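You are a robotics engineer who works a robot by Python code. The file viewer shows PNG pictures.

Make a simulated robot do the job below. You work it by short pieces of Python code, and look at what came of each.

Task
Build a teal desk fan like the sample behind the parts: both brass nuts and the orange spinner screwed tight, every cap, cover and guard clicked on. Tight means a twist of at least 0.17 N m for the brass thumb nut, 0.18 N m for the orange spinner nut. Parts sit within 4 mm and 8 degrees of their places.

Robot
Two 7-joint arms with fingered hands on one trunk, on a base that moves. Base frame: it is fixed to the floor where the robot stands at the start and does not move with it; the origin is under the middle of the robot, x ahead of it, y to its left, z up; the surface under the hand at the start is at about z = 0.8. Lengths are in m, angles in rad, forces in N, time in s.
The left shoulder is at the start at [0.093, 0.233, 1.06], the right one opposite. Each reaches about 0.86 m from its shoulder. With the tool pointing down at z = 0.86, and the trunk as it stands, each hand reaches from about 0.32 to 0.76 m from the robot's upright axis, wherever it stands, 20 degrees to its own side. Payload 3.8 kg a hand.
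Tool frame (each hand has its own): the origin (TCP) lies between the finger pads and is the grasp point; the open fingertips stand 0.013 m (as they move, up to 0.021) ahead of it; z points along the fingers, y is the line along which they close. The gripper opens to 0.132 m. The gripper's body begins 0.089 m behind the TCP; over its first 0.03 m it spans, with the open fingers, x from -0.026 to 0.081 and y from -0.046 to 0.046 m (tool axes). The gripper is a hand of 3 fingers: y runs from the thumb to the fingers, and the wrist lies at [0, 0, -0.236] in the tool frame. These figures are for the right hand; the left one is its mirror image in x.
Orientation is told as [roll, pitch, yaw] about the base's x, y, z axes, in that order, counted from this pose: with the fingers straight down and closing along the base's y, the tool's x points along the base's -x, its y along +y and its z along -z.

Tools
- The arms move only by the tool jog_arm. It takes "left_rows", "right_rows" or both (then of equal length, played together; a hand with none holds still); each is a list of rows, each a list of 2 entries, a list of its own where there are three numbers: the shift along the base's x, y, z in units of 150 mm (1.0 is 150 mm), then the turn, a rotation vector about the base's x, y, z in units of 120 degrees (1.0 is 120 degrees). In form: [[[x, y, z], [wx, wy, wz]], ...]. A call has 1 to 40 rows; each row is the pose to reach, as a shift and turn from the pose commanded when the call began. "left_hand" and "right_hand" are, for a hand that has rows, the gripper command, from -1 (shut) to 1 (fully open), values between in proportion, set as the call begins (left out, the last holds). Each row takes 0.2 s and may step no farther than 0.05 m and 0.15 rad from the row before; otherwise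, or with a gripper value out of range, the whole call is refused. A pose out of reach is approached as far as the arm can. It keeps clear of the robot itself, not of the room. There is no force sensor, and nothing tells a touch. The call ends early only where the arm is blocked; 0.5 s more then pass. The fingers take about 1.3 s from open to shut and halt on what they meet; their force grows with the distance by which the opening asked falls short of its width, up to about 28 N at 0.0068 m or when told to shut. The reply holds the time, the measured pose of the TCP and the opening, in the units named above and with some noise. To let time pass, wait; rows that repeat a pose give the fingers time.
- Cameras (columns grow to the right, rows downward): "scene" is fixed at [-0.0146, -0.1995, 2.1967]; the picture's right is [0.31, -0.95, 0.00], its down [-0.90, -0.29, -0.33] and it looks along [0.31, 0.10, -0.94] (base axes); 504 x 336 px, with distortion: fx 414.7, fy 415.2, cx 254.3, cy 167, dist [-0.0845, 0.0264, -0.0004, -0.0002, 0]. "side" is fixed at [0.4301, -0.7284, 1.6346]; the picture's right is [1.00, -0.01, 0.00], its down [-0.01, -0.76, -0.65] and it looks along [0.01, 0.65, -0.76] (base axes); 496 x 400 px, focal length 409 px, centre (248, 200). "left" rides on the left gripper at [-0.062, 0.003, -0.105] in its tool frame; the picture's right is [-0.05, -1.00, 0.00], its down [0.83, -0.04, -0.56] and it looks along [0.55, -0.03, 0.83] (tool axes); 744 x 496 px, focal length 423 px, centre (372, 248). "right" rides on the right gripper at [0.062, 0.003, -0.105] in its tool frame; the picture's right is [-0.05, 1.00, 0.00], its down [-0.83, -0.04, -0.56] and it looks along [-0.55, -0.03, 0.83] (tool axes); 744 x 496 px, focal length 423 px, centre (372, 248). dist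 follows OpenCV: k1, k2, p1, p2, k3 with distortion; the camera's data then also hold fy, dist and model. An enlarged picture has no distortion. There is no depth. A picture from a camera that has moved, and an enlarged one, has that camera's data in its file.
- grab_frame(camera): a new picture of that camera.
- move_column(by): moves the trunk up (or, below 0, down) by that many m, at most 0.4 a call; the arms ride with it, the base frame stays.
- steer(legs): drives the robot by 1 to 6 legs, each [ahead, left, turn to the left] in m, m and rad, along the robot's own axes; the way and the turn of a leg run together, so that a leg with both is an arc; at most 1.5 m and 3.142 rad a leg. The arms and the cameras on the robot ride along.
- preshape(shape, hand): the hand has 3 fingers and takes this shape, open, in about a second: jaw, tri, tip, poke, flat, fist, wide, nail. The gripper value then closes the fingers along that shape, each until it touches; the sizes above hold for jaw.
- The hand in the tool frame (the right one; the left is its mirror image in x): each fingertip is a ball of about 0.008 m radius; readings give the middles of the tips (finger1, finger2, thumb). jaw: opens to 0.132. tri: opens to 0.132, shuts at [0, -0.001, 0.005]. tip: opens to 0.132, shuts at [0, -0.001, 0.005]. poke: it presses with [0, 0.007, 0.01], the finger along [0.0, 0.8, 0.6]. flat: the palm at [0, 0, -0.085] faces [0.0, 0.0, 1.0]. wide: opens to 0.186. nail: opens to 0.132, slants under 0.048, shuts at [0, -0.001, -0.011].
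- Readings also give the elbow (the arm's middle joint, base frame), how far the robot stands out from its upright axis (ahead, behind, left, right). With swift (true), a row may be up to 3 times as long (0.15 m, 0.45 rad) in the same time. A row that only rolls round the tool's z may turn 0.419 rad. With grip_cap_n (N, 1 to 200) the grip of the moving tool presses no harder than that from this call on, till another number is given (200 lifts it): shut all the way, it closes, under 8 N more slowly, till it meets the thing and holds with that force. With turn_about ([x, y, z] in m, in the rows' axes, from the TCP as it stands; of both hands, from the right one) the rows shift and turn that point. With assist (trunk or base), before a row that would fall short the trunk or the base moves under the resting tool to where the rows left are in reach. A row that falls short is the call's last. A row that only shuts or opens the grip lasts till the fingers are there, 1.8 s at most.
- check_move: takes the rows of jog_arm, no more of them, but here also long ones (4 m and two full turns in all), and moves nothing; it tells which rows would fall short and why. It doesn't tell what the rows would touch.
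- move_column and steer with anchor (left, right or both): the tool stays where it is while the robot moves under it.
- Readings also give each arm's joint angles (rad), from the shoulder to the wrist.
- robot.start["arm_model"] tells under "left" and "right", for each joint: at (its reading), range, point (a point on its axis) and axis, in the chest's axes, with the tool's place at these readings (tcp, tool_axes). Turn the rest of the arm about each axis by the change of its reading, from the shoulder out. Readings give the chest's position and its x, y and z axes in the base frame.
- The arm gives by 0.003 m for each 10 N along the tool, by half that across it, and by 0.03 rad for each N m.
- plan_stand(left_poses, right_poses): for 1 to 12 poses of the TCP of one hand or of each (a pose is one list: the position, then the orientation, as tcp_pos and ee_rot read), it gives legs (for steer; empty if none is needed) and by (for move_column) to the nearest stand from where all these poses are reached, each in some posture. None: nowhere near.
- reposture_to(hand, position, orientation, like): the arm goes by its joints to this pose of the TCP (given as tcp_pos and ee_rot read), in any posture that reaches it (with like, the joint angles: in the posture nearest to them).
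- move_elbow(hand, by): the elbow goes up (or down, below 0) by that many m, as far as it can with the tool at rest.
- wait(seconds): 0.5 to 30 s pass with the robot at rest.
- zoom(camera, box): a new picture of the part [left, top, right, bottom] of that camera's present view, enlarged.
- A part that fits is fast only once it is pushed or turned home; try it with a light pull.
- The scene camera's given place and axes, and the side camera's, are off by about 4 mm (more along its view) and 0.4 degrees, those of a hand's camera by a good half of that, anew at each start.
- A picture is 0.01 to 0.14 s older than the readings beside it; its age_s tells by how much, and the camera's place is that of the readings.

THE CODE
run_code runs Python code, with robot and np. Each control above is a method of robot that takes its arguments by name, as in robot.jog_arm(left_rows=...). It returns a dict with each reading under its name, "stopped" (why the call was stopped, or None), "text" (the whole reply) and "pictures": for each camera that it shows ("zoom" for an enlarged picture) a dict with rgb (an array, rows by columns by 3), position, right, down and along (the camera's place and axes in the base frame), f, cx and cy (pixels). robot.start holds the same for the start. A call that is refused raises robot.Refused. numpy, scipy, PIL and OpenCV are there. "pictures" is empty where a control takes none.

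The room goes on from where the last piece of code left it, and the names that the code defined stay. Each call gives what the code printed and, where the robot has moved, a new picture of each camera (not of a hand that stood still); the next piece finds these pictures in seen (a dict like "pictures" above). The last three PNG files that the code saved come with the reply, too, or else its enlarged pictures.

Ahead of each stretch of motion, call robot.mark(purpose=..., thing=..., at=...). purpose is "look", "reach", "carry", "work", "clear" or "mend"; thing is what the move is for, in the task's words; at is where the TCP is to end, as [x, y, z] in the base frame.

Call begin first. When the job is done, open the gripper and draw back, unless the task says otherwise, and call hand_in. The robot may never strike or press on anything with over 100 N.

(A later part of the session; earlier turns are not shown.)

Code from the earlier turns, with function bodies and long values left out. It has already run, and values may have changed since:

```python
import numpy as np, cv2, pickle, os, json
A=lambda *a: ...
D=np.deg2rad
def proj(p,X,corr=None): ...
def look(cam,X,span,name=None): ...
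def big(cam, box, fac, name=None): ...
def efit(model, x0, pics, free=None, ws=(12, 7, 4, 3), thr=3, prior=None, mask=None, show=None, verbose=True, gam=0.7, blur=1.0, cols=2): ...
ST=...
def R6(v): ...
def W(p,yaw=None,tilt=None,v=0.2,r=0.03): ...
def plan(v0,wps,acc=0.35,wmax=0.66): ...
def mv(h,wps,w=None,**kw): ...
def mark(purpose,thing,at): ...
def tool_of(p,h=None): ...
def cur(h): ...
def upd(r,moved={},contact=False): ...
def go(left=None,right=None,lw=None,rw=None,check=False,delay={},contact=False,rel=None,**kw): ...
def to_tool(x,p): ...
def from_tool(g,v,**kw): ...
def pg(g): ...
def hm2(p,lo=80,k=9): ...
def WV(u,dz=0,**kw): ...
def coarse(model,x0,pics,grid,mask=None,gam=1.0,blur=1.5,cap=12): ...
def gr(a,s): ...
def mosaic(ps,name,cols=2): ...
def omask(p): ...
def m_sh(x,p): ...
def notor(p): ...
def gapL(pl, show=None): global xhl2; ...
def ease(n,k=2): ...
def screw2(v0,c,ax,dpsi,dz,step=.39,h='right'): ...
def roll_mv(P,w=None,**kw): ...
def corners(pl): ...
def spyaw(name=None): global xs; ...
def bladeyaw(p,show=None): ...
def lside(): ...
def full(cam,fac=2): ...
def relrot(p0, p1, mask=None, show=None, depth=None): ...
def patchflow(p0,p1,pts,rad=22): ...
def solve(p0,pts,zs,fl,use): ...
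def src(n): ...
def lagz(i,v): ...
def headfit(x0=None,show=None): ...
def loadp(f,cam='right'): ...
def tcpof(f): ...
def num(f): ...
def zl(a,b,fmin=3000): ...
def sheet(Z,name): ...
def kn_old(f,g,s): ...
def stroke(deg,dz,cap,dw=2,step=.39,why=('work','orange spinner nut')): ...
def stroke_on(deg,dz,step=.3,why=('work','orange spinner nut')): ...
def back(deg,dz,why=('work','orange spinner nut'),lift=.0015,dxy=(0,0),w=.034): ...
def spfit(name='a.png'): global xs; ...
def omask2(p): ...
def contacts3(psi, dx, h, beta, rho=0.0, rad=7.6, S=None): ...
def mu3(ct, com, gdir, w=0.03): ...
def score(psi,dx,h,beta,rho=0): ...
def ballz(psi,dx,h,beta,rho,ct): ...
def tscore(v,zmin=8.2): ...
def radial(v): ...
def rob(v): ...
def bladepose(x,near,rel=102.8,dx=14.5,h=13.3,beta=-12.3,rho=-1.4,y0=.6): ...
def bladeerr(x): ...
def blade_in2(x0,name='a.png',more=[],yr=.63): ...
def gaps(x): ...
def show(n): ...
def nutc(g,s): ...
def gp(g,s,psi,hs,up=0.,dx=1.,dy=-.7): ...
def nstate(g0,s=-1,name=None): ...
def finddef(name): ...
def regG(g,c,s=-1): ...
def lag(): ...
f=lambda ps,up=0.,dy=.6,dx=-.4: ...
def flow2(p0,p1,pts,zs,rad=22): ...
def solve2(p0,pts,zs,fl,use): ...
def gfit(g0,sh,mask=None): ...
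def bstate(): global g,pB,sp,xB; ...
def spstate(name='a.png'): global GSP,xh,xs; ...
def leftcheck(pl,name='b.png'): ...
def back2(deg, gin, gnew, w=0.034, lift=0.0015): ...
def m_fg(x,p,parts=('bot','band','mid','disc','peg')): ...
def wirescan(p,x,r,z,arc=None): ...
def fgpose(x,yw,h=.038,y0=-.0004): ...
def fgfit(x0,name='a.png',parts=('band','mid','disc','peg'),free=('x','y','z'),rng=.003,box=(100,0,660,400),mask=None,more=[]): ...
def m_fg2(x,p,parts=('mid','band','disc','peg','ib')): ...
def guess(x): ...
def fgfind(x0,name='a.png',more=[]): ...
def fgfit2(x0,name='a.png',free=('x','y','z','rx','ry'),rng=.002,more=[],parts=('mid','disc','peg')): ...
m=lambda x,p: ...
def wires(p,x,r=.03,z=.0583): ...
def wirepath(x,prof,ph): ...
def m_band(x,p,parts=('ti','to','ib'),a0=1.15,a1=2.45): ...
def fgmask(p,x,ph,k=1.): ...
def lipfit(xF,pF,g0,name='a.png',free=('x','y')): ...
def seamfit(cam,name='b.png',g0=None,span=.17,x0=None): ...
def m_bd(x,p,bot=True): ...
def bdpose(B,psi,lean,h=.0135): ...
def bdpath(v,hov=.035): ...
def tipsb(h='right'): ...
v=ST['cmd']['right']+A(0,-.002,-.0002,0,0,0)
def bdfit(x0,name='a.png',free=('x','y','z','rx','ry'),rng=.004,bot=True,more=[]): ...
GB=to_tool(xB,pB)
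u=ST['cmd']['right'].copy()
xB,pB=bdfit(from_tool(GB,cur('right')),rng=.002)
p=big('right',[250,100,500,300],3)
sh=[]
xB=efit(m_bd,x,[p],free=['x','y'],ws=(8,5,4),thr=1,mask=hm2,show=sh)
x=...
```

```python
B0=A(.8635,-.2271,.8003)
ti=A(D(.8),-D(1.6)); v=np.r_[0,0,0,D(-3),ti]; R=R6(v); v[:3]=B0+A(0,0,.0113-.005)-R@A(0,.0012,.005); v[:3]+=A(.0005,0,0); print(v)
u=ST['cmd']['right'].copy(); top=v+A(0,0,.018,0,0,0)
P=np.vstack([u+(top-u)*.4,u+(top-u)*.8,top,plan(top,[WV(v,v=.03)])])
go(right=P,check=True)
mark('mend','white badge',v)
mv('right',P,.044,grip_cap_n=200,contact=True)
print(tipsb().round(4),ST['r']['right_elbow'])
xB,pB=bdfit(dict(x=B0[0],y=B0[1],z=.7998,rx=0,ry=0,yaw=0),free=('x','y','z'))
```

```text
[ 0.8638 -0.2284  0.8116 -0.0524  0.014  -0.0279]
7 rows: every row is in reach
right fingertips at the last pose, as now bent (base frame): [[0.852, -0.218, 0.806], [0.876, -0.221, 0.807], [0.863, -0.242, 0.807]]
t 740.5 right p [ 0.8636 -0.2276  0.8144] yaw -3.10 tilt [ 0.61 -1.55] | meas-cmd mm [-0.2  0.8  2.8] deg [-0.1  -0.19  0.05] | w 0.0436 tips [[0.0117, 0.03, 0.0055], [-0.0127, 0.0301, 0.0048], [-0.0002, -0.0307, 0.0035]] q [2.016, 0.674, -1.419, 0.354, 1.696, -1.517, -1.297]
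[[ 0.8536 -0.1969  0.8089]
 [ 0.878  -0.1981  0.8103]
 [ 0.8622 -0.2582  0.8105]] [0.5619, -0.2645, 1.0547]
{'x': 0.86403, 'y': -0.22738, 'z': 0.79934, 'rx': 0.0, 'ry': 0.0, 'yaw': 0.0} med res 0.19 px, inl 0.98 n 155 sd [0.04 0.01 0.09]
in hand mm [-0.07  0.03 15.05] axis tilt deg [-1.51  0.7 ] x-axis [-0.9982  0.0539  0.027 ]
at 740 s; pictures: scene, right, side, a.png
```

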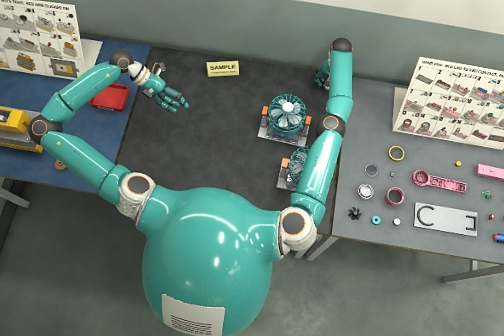

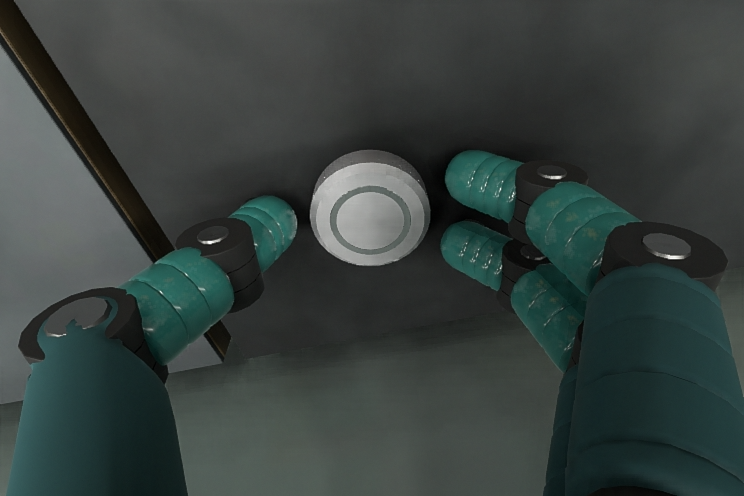

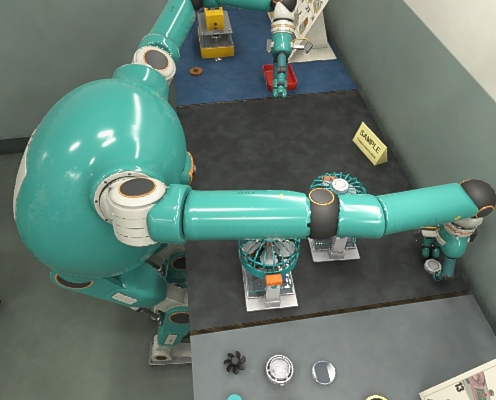

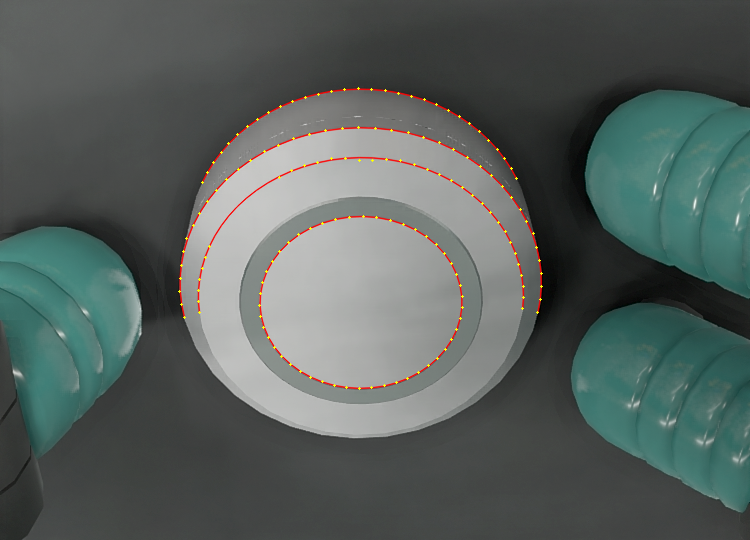

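```python
r=mv('right',np.tile(ST['cmd']['right'],(4,1)),0,grip_cap_n=10,contact=True)
print(tipsb().round(4))
xB,pB=bdfit(dict(xB))
```

```text
t 741.8 right p [ 0.8633 -0.2287  0.8152] yaw -3.18 tilt [ 0.29 -1.39] | meas-cmd mm [-0.5 -0.3  3.6] deg [-0.18 -0.51  0.21] | w 0.0291 tips [[0.0118, 0.0198, 0.0053], [-0.012, 0.0193, 0.0059], [0.0008, -0.0288, 0.0046]] q [2.018, 0.674, -1.422, 0.353, 1.693, -1.52, -1.297]
[[ 0.8528 -0.2082  0.8097]
 [ 0.8765 -0.2101  0.8097]
 [ 0.8611 -0.2574  0.8104]]
{'x': 0.86185, 'y': -0.23158, 'z': 0.79966, 'rx': 0.00165, 'ry': 0.00258, 'yaw': 0.0} med res 0.17 px, inl 1.00 n 148 sd [0.05 0.04 0.09 3.64 2.38]
in hand mm [ 1.7  -3.06 15.45] axis tilt deg [-1.53  0.28] x-axis [-0.9981  0.0553  0.0269]
at 742 s; pictures: scene, right, side, a.png
```

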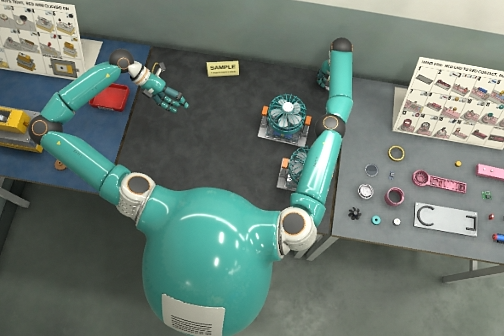

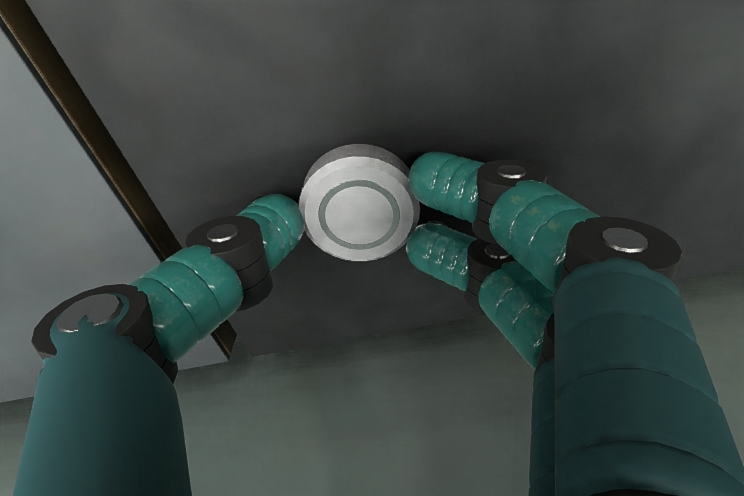

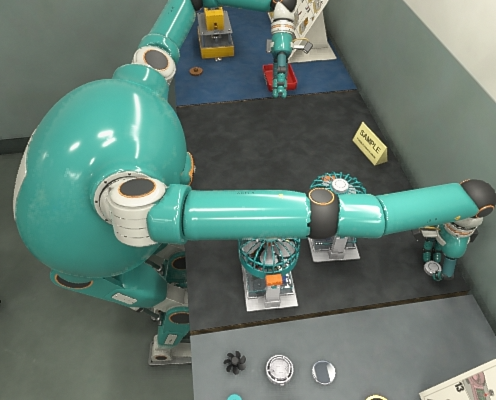

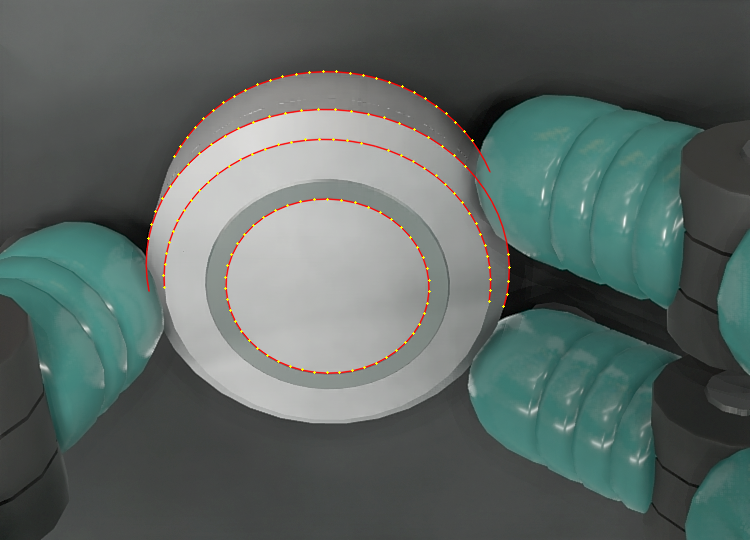

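```python
GB=to_tool(xB,pB)
u=ST['cmd']['right'].copy(); mark('carry','white badge',A(.4757,-.2397,.978))
mv('right',[WV(u,.007,v=.015,r=.002),W(u[:3]+A(-.002,0,.015),v=.03)]); ST['con']['right']=False
xB,pB=bdfit(from_tool(GB,cur('right')),rng=.002)
```

```text
t 743.1 right p [ 0.862  -0.2282  0.8266] yaw -3.03 tilt [ 0.75 -1.55] | meas-cmd mm [ 0.7  0.6 -0.1] deg [-0.11 -0.2   0.2 ] | w 0.0266 tips [[0.0123, 0.0198, 0.0049], [-0.0117, 0.0169, 0.0053], [-0.0003, -0.025, 0.0042]] q [2.03, 0.703, -1.414, 0.407, 1.691, -1.536, -1.271]
{'x': 0.85962, 'y': -0.22992, 'z': 0.81052, 'yaw': 0.00275, 'rx': -0.02328, 'ry': 0.05745} med res 0.17 px, inl 0.99 n 142 sd [0.06 0.04 0.1  3.56 2.37]
in hand mm [ 2.68 -2.05 15.94] axis tilt deg [-4.72  2.34] x-axis [-0.995   0.0538  0.0845]
at 743 s; pictures: scene, right, side, a.png
```

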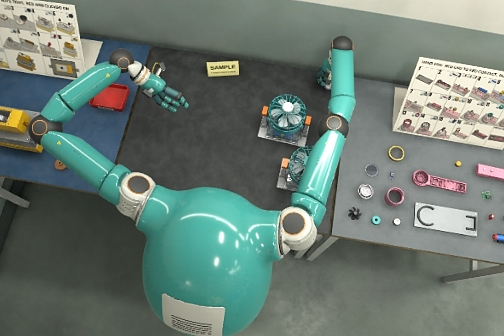

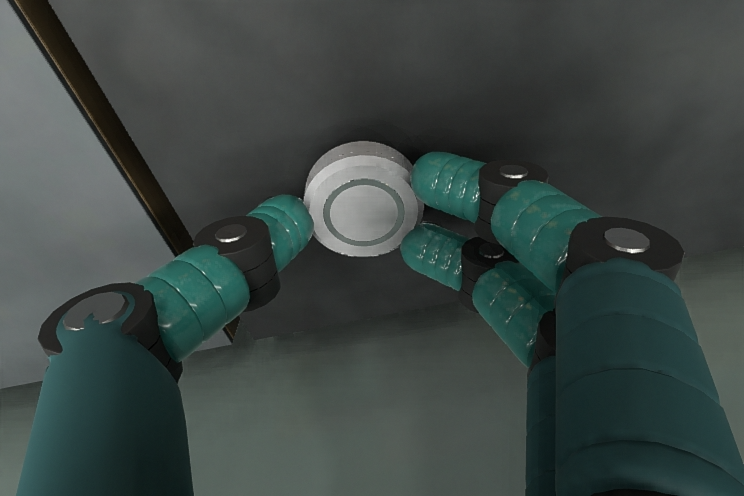

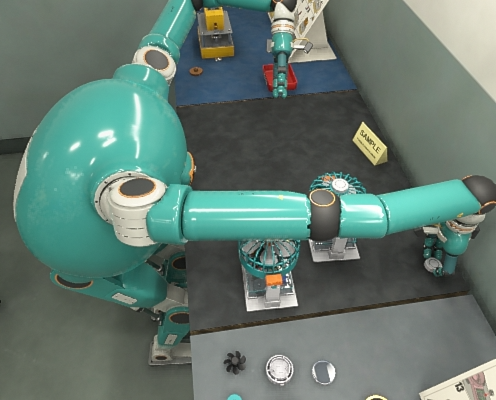

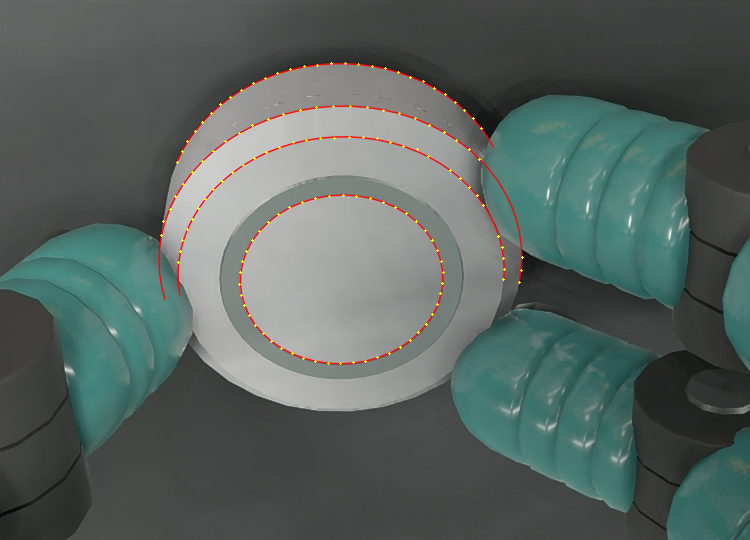

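```python
GB=to_tool(xB,pB)
u=ST['cmd']['right'].copy()
mv('right',[W(A(.835,-.236,.833),v=.05)],grip_cap_n=4.5)
xB,pB=bdfit(from_tool(GB,cur('right')),rng=.002)
```

```text
t 744.3 right p [ 0.8348 -0.2357  0.833 ] yaw -3.05 tilt [ 0.72 -1.54] | meas-cmd mm [-0.7  0.9 -0.2] deg [-0.08 -0.1   0.06] | w 0.0266 tips [[0.0123, 0.0209, 0.0049], [-0.0117, 0.0169, 0.0053], [0.0, -0.0266, 0.0037]] q [2.053, 0.932, -1.497, 0.843, 1.763, -1.491, -1.059]
{'x': 0.83258, 'y': -0.23735, 'z': 0.81677, 'yaw': 0.00238, 'rx': 0.00046, 'ry': 0.04758} med res 0.19 px, inl 0.99 n 145 sd [0.06 0.04 0.1  3.52 2.44]
in hand mm [ 2.56 -1.95 16.09] axis tilt deg [-4.21  0.92] x-axis [-0.9957  0.0546  0.0743]
at 744 s; pictures: scene, right, side, a.png
```

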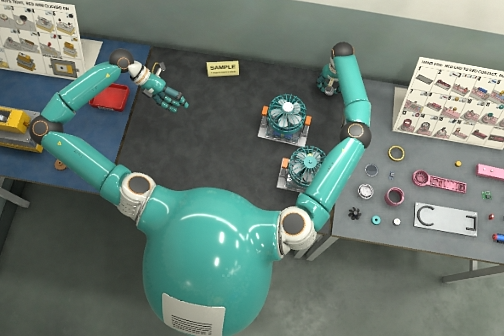

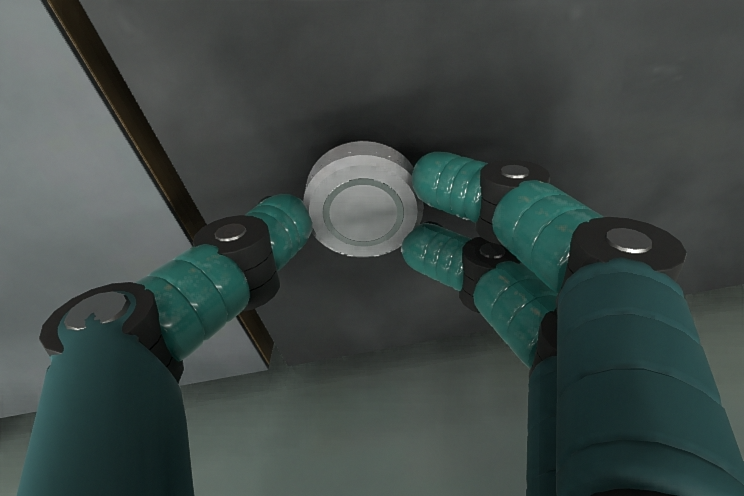

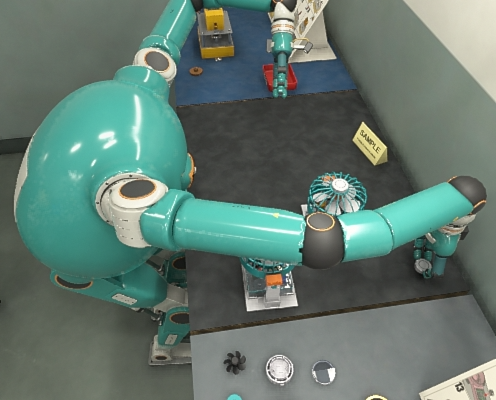

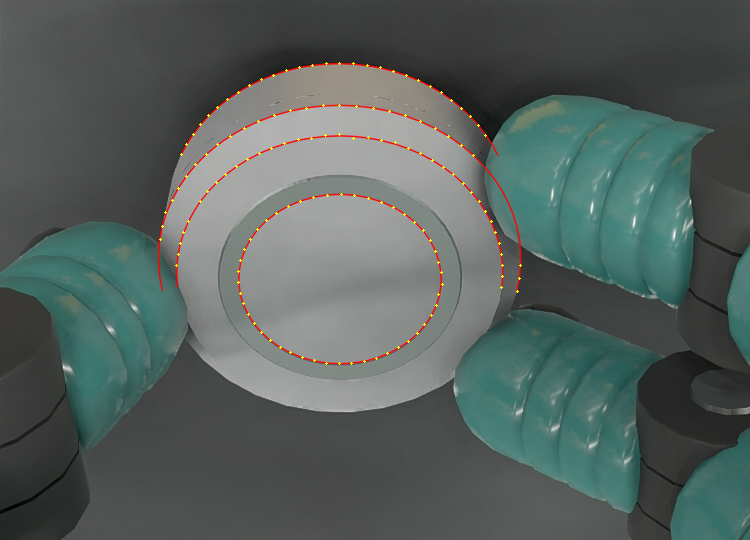

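```python
GB=to_tool(xB,pB); pB0=pB
mv('right',[W(A(.74,-.255,.85),v=.15)])
xB,pB=bdfit(from_tool(GB,cur('right')),rng=.002,name=None)
d=np.abs(pB['rgb'].astype(int)-pB0['rgb'].astype(int)); mosaic([pB['rgb'],np.clip(d*3,0,255).astype(np.uint8)],'a.png')
def ringpx(p,G):
    tp,R=tool_of(p); return proj(p,(tp+R@(G[0]+G[1][:,2]*.011))[None])
print(ringpx(pB,GB),ringpx(pB,to_tool(xB,pB)))
```

```text
t 745.8 right p [ 0.7395 -0.2555  0.8498] yaw -3.09 tilt [ 0.67 -1.55] | meas-cmd mm [-1.1 -1.1 -0.3] deg [-0.1  -0.12 -0.03] | w 0.0261 tips [[0.0123, 0.0209, 0.0049], [-0.0117, 0.0169, 0.0053], [0.0, -0.0266, 0.0037]] q [2.032, 1.279, -1.45, 1.489, 1.742, -1.473, -0.759]
{'x': 0.73734, 'y': -0.25723, 'z': 0.83348, 'yaw': 0.00158, 'rx': 0.01772, 'ry': 0.04443} med res 0.25 px, inl 0.97 n 143 sd [0.06 0.04 0.11 3.82 2.5 ]
in hand mm [ 2.5  -2.08 16.28] axis tilt deg [-4.11 -0.12] x-axis [-0.9959  0.0551  0.0714]
[[340.1782 282.9154]] [[336.8737 282.5423]]
at 746 s; pictures: scene, right, side, a.png
```

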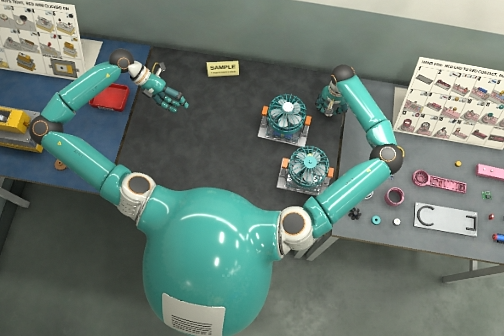

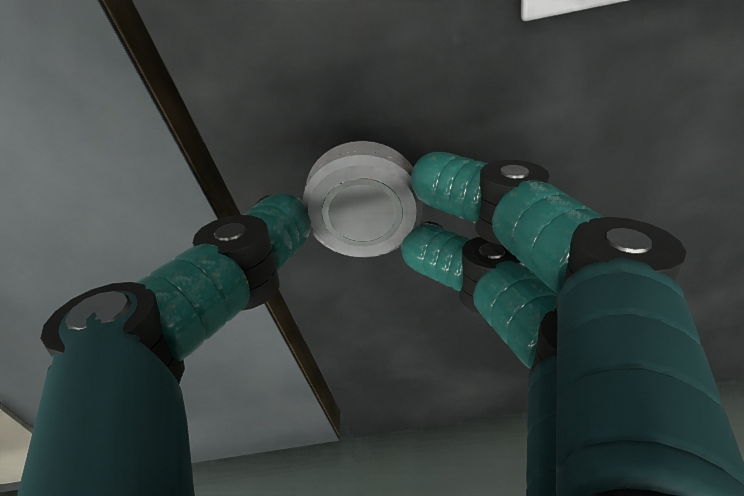

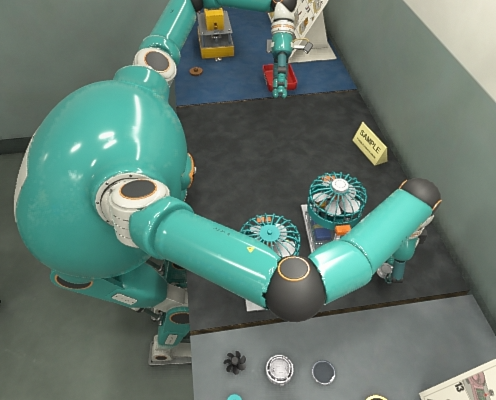

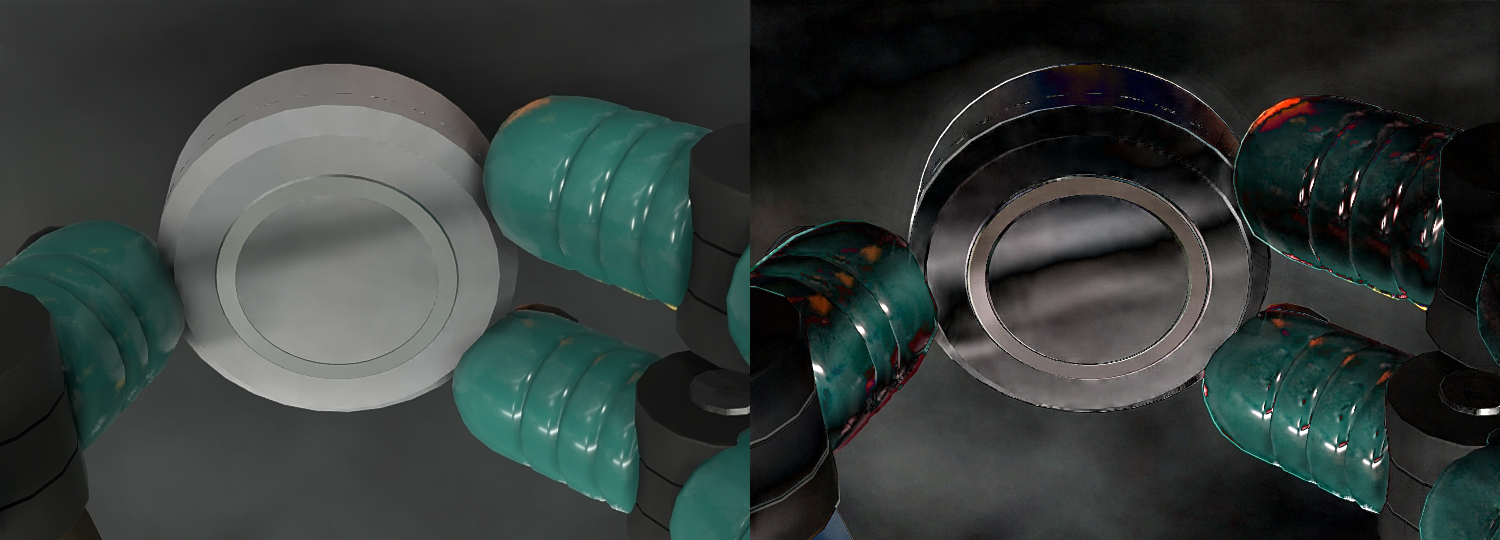

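```python
GB=to_tool(xB,pB)
u=ST['cmd']['right'].copy(); v=np.r_[.739,-.255,.8104,u[3],D(1.7),-D(.4)]
mark('mend','white badge',v)
mv('right',[WV(v,.009,v=.09,r=.003),WV(v,v=.02)],contact=True)
print(tipsb().round(4))
xB,pB=bdfit(dict(from_tool(GB,cur('right')),z=.7995,rx=0,ry=0),rng=.002)
def hts(x,p):
    G=to_tool(x,p); q=[G[1].T@(np.array(t)-G[0])*1000 for t in ST['r']['right_fingertips']]
    print('tips (r,h):',[(round(float(np.hypot(a[0],a[1])),1),round(float(a[2]),1)) for a in q])
hts(xB,pB)
```

```text
t 747.2 right p [ 0.739  -0.2552  0.8161] yaw -3.15 tilt [ 1.44 -0.85] | meas-cmd mm [-0.  -0.2  5.7] deg [-0.06 -0.26 -0.45] | w 0.0263 tips [[0.0123, 0.0209, 0.0049], [-0.0117, 0.0169, 0.0053], [0.0, -0.0266, 0.0037]] q [1.953, 1.258, -1.459, 1.475, 1.726, -1.4, -0.771]
[[ 0.7279 -0.2335  0.8116]
 [ 0.7517 -0.2388  0.8114]
 [ 0.7376 -0.2816  0.8117]]
{'x': 0.73675, 'y': -0.25677, 'z': 0.80067, 'yaw': 0.00105, 'rx': 0.00066, 'ry': -0.00034} med res 0.22 px, inl 0.99 n 144 sd [0.06 0.04 0.11 3.79 2.51]
in hand mm [ 2.35 -2.12 15.37] axis tilt deg [-0.76  1.45] x-axis [-0.9983  0.0558  0.0146]
tips (r,h): [(24.9, 10.9), (23.3, 10.7), (24.9, 11.1)]
at 747 s; pictures: scene, right, side, a.png
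```

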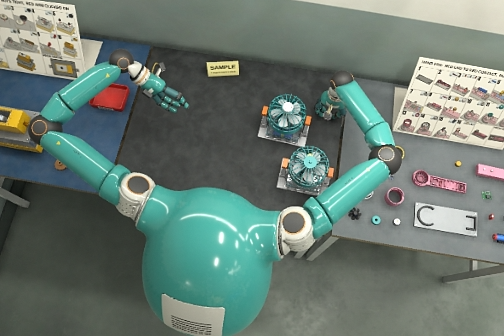

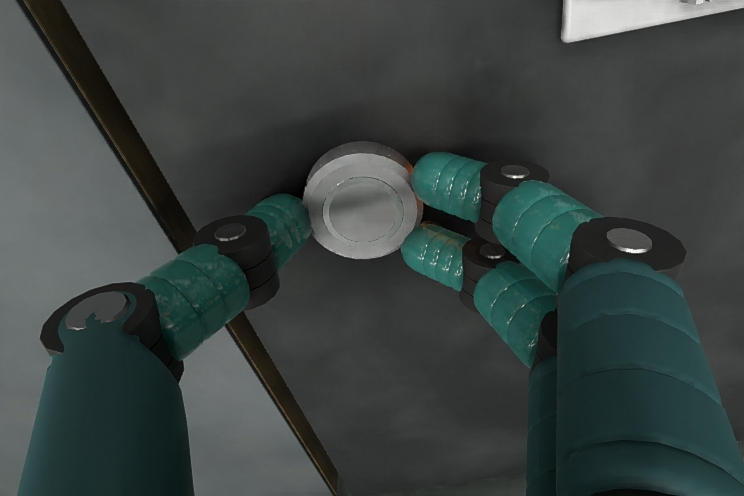

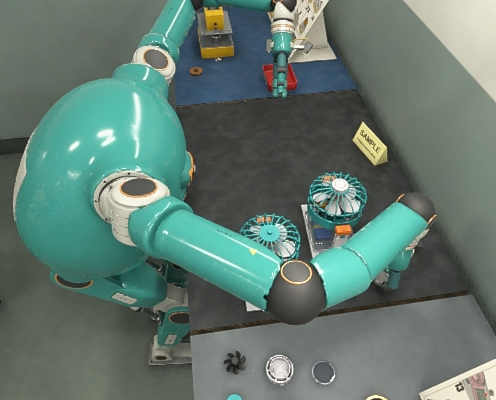

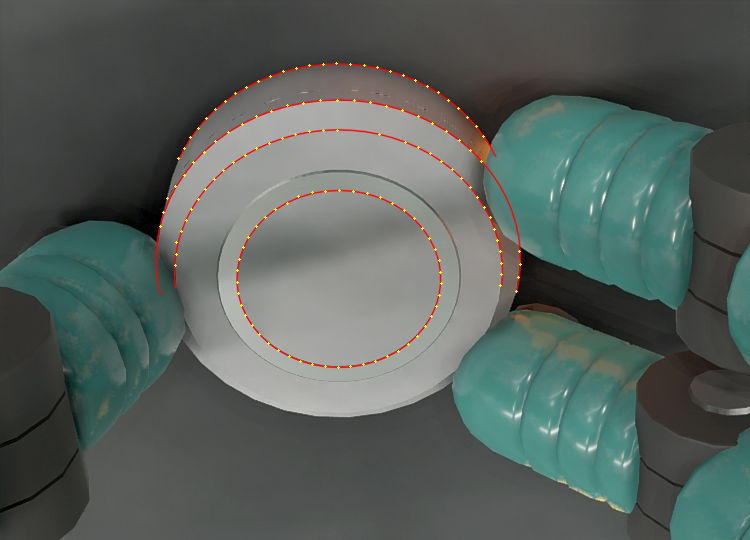

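```python
B1=A(xB['x'],xB['y'],.8003)
u=ST['cmd']['right'].copy(); v=np.r_[B1[0],B1[1],.830,u[3],0,0]
mv('right',np.vstack([u+A(0,0,.003,0,0,0),u+A(0,0,.0055,0,0,0),plan(u+A(0,0,.0055,0,0,0),[WV(v,v=.08)])]),.06,grip_cap_n=200); ST['con']['right']=False
r=robot.preshape(shape='nail',hand='right'); print(r['text'][:900])
upd(r,{'right':0},False)
p=big('right',[60,60,690,400],2); 
x=coarse(m_bd,dict(x=B1[0],y=B1[1],z=.8003),[p],dict(x=gr(.006,.0003),y=gr(.008,.0003)),hm2,gam=.7,blur=2)
xB=efit(m_bd,x,[p],free=['x','y','z'],ws=(8,5,4),thr=1,mask=hm2,show='a.png')
```

```text
t 748.5 right p [ 0.7367 -0.2569  0.8299] yaw -3.11 tilt [ 0.09 -0.05] | meas-cmd mm [-0.  -0.6 -0.2] deg [-0.09  0.36 -0.2 ] | w 0.0588 tips [[0.0117, 0.0383, 0.0052], [-0.0121, 0.0365, 0.0053], [0.0005, -0.0386, 0.005]] q [1.977, 1.26, -1.452, 1.475, 1.73, -1.45, -0.766]
t: 749.4
left_tcp_pos: [0.5247, 0.2213, 0.9807]
left_ee_rot: [-0.751, 0.001, -0.058]
left_width: 0.0444
left_shape: jaw
left_fingertips: [[-0.0123, 0.0297, 0.0048], [0.0125, 0.0299, 0.0056], [-0.0002, -0.0305, 0.0037]]
left_joint angles: [1.634, 1.73, -0.881, 1.943, -0.658, 1.306, -1.101]
left_elbow: [0.2736, 0.5201, 1.1179]
right_tcp_pos: [0.736, -0.2574, 0.83]
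right_ee_rot: [0.007, -0.003, -0.055]
right_width: 0.1256
right_shape: nail
right_fingertips: [[0.0124, 0.0731, 0.0049], [-0.0111, 0.0727, 0.0045], [-0.0001, -0.0742, 0.0053]]
right_joint angles: [1.977, 1.26, -1.452, 1.473, 1.731, -1.45, -0.766]
right_elbow: [0.4992, -0.4393, 1.0946]
trunk travel left (down, up): [-0.347, 0.135]
robot x, y, heading: [0.1202, -0.0292, 0.104]
stands out: [0.641, 0.28, 0.603, 0.519]
chest position: [0.1668, -0.0247, 1.0468]
chest axes: [[0.8688, 0.0885, -0.4872], [-0.1013, 0.9949, 0.0], [0.4847, 0.
{'x': 0.73626, 'y': -0.25662, 'z': 0.80012} med res 0.28 px, inl 0.92 n 159 sd [0.08 0.03 0.24]
at 749 s; pictures: scene, right, side, a.png
```

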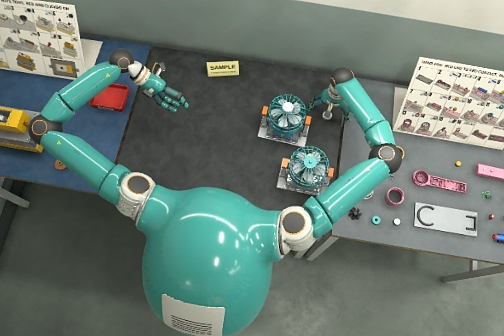

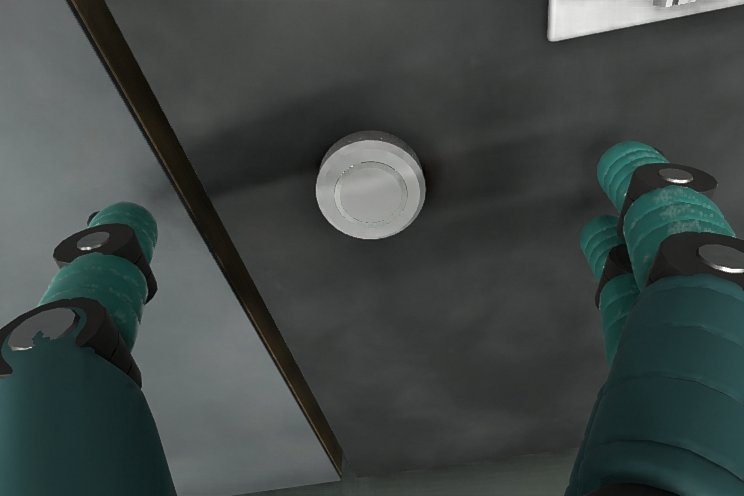

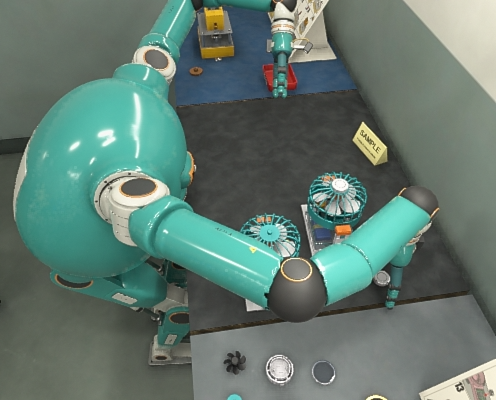

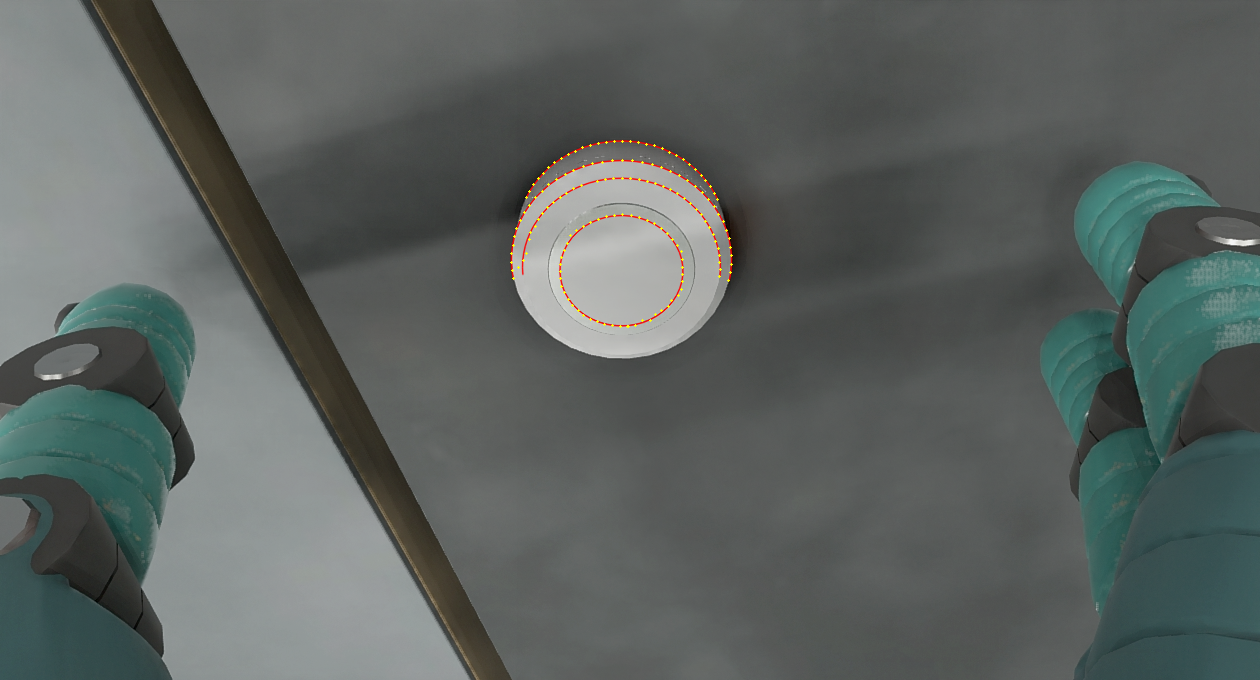

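```python
B1=A(.7363,-.2567,.8003)
v=np.r_[B1[0],B1[1]-.0005,.822,D(-3),D(.3),0]; u=ST['cmd']['right'].copy()
mv('right',np.array([u+(v-u)*f for f in (.1,.3,.5,.7,.9,1)]),.044)
p=big('right',[150,60,600,360],2.5); q=look('side',B1+A(0,0,.02),.12); mosaic([p['rgb'],q['rgb']],'a.png')
```

```text
t 753.0 right p [ 0.7362 -0.2572  0.8222] yaw -3.04 tilt [ 0.32 -0.04] | meas-cmd mm [-0.4  0.1  1. ] deg [-0.19  0.08 -0.17] | w 0.0418 tips [[0.0118, 0.0297, -0.0111], [-0.0121, 0.0296, -0.0102], [-0.0002, -0.0314, -0.0123]] q [1.963, 1.257, -1.454, 1.477, 1.723, -1.436, -0.764]
at 753 s; pictures: scene, right, side, a.png
```

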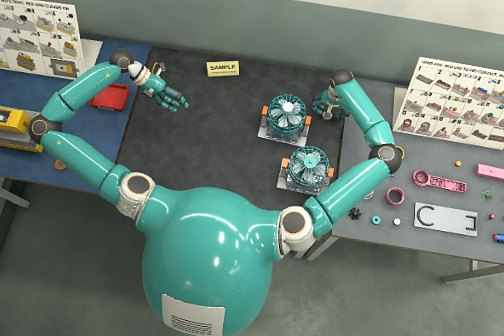

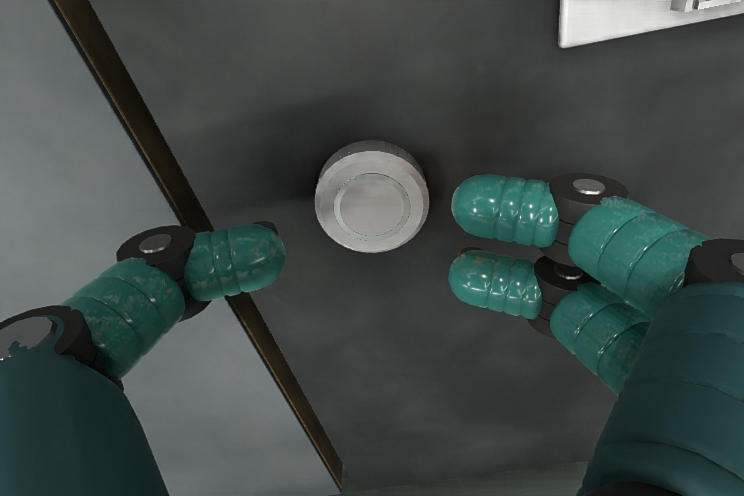

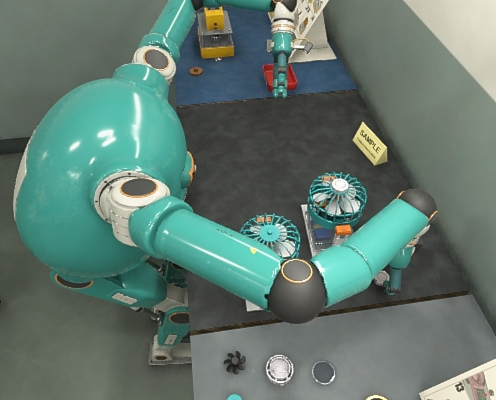

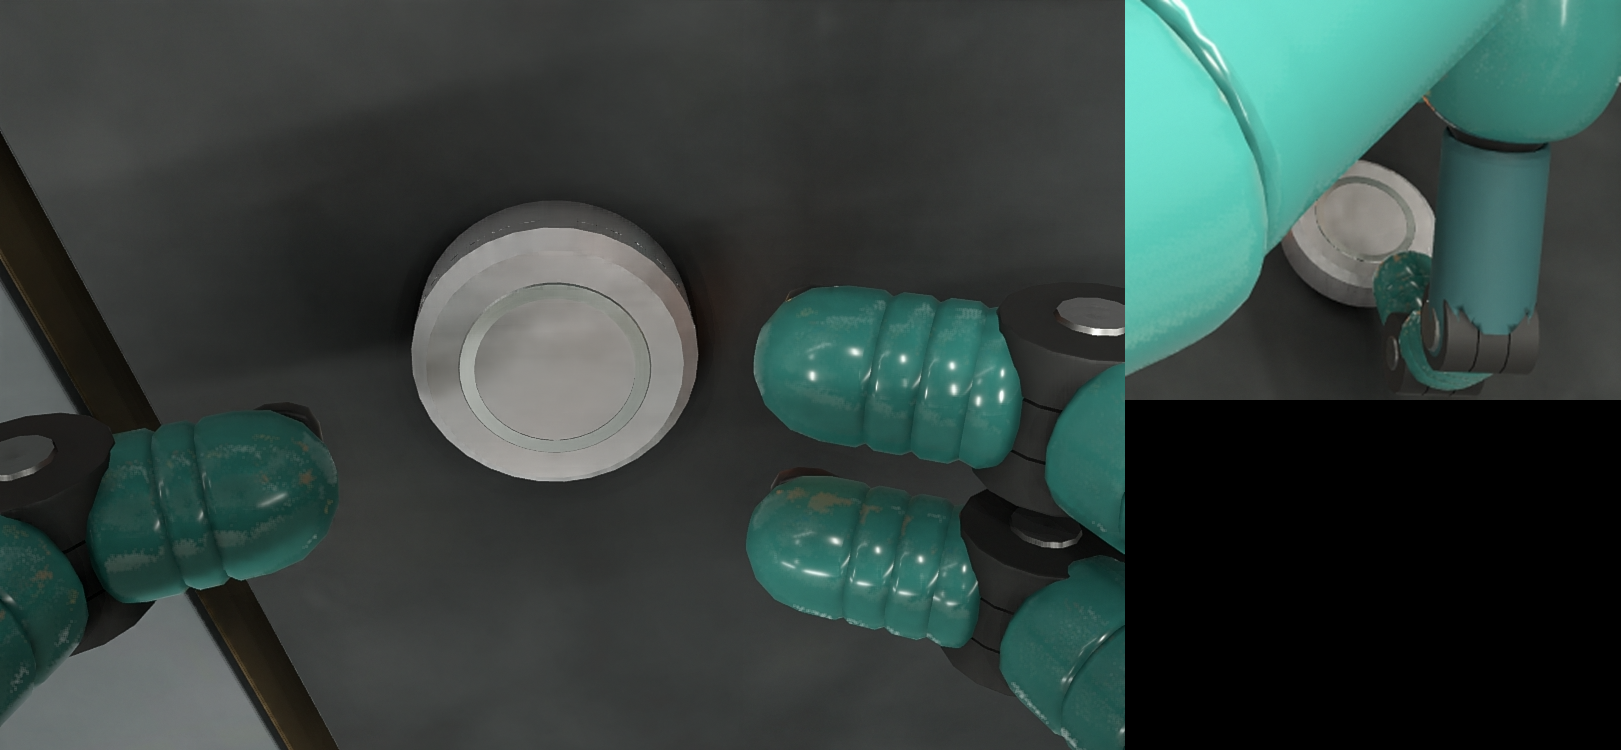

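```python
v=np.r_[0,0,0,D(-3),D(1.3),0]; R=R6(v); v[:3]=B1+A(0,0,.009)-R@A(0,.0008,-.011); print(v)
mv('right',[WV(v,.008,v=.06,r=.003),WV(v,v=.02)],contact=True)
print(tipsb().round(4))
xB,pB=bdfit(dict(x=B1[0],y=B1[1],z=.8003,rx=0,ry=0,yaw=0),free=('x','y','z')); hts(xB,pB)
```

```text
[ 0.7363 -0.2572  0.7983 -0.0524  0.0227  0.    ]
t 754.0 right p [ 0.7368 -0.2577  0.7982] yaw -2.95 tilt [1.1  0.13] | meas-cmd mm [ 0.5 -0.5 -0.1] deg [ 0.05 -0.2   0.13] | w 0.0418 tips [[0.0118, 0.0297, -0.0111], [-0.0121, 0.0296, -0.0102], [-0.0002, -0.0314, -0.0123]] q [1.916, 1.246, -1.452, 1.468, 1.712, -1.391, -0.778]
[[ 0.7266 -0.2277  0.8099]
 [ 0.7504 -0.229   0.8089]
 [ 0.7354 -0.2893  0.8099]]
{'x': 0.73706, 'y': -0.25706, 'z': 0.79944, 'rx': 0.0, 'ry': 0.0, 'yaw': 0.0} med res 0.25 px, inl 0.99 n 156 sd [0.04 0.01 0.07]
in hand mm [-0.22  0.68 -1.24] axis tilt deg [0.18 1.09] x-axis [-0.9987  0.0515 -0.0022]
tips (r,h): [(31.2, 10.5), (31.1, 9.5), (32.3, 10.4)]
at 754 s; pictures: scene, right, side, a.png
```

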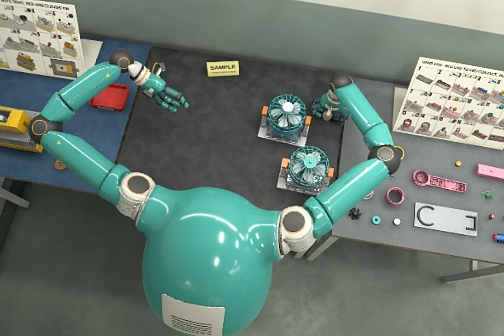

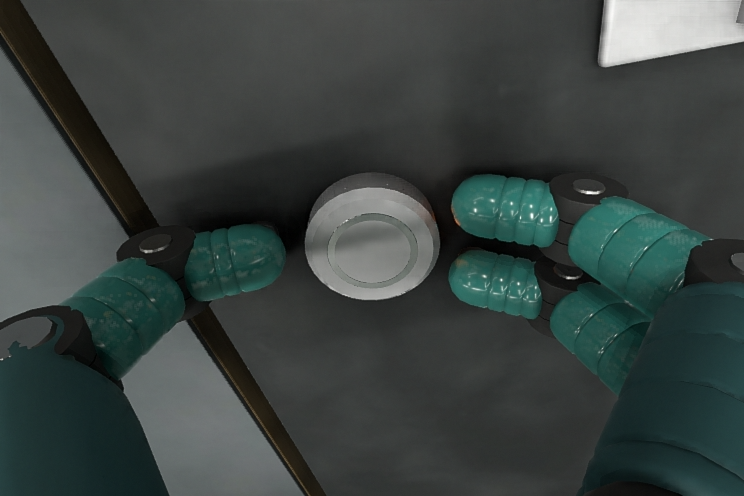

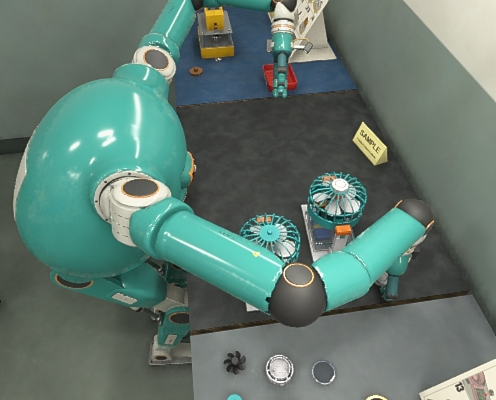

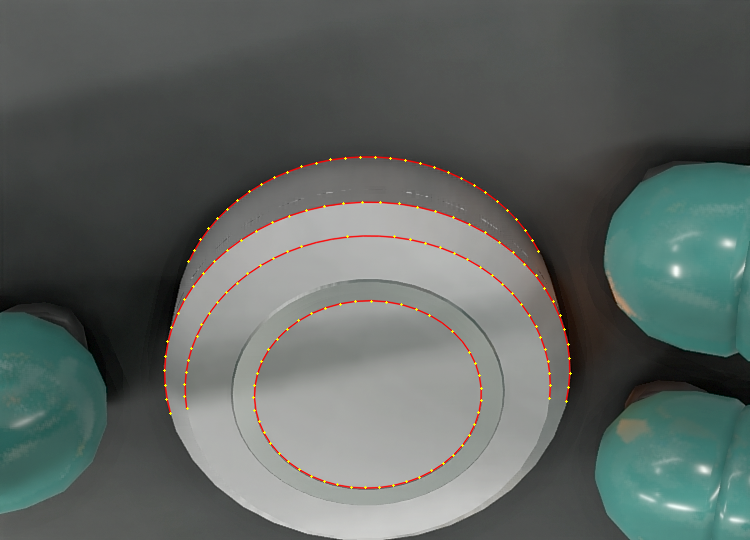

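```python
u=ST['cmd']['right'].copy(); u[2]-=.0018
mv('right',[WV(u,v=.02)],contact=True)
print(tipsb().round(4))
def bdfit(x0,name='a.png',free=('x','y','z','rx','ry'),rng=.004,bot=True,more=[],box=[250,140,500,330]):
    p=big('right',box,3); sh=[]; m=lambda x,p:m_bd(x,p,bot)
    x=coarse(m,x0,[p],dict(x=gr(rng,.0003),y=gr(rng*1.5,.0003),z=gr(.002,.001)),hm2,gam=1.,blur=2.5)
    x=efit(m,x,[p],free=list(free),ws=(10,6,4,3),thr=1,mask=hm2,show=sh,prior=dict(rx=.1,ry=.1)); pg(to_tool(x,p))
    if name: mosaic(sh+more,name)
    hts(x,p); return x,p
xB,pB=bdfit(xB,free=('x','y','z'))
```

```text
t 754.5 right p [ 0.7368 -0.2576  0.7978] yaw -2.91 tilt [1.18 0.06] | meas-cmd mm [ 0.6 -0.3  1.3] deg [ 0.09 -0.12  0.06] | w 0.0418 tips [[0.0118, 0.0297, -0.0111], [-0.0121, 0.0296, -0.0102], [-0.0002, -0.0314, -0.0123]] q [1.915, 1.246, -1.452, 1.468, 1.712, -1.389, -0.78]
[[ 0.7266 -0.2275  0.8095]
 [ 0.7504 -0.2288  0.8085]
 [ 0.7355 -0.2892  0.8094]]
{'x': 0.73684, 'y': -0.25629, 'z': 0.79965, 'rx': 0.0, 'ry': 0.0, 'yaw': 0.0} med res 0.22 px, inl 0.99 n 158 sd [0.04 0.01 0.07]
in hand mm [ 0.06  1.32 -1.87] axis tilt deg [0.12 1.17] x-axis [-0.9987  0.0508 -0.001 ]
tips (r,h): [(30.5, 9.8), (30.6, 8.9), (32.9, 9.8)]
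at 755 s; pictures: scene, side, a.png
```

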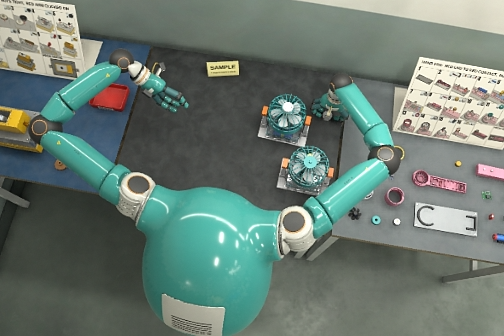

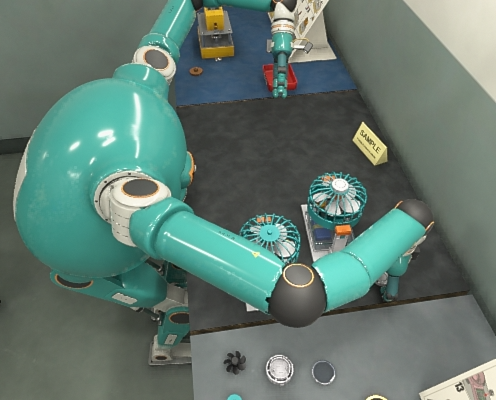

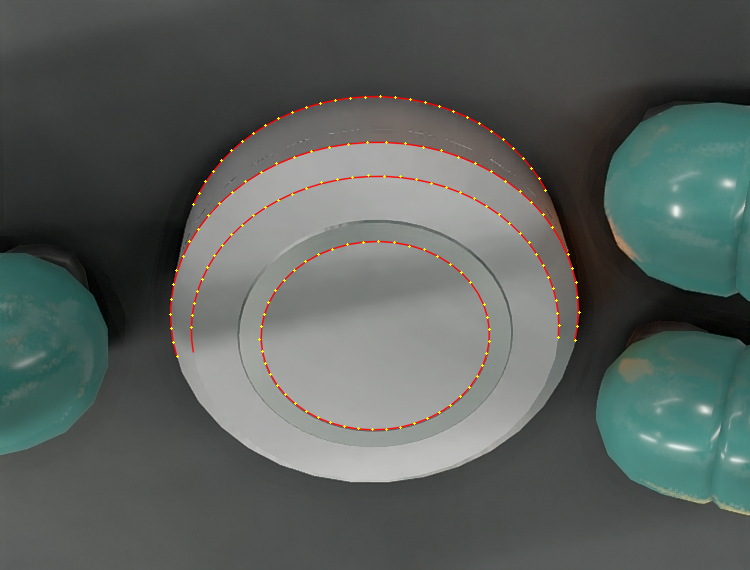

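```python
r=mv('right',np.tile(ST['cmd']['right'],(4,1)),0,grip_cap_n=5,contact=True)
print(tipsb().round(4))
xB,pB=bdfit(dict(xB))
```

```text
t 755.8 right p [ 0.7369 -0.2578  0.7974] yaw -2.91 tilt [1.17 0.06] | meas-cmd mm [ 0.7 -0.5  0.9] deg [ 0.09 -0.13  0.06] | w 0.0299 tips [[0.0117, 0.0226, -0.0111], [-0.0121, 0.022, -0.0107], [-0.0002, -0.0253, -0.0131]] q [1.913, 1.246, -1.452, 1.466, 1.71, -1.389, -0.78]
[[ 0.7264 -0.2349  0.8089]
 [ 0.7501 -0.2367  0.8085]
 [ 0.7359 -0.2833  0.8099]]
{'x': 0.73697, 'y': -0.25814, 'z': 0.79972, 'rx': 0.00663, 'ry': 0.00034, 'yaw': 0.0} med res 0.19 px, inl 0.99 n 146 sd [0.05 0.04 0.08 3.25 2.16]
in hand mm [-0.06 -0.3  -2.37] axis tilt deg [0.08 0.78] x-axis [-0.9987  0.0508 -0.0007]
tips (r,h): [(25.6, 9.1), (25.2, 8.6), (25.1, 10.4)]
at 756 s; pictures: scene, right, side, a.png
```

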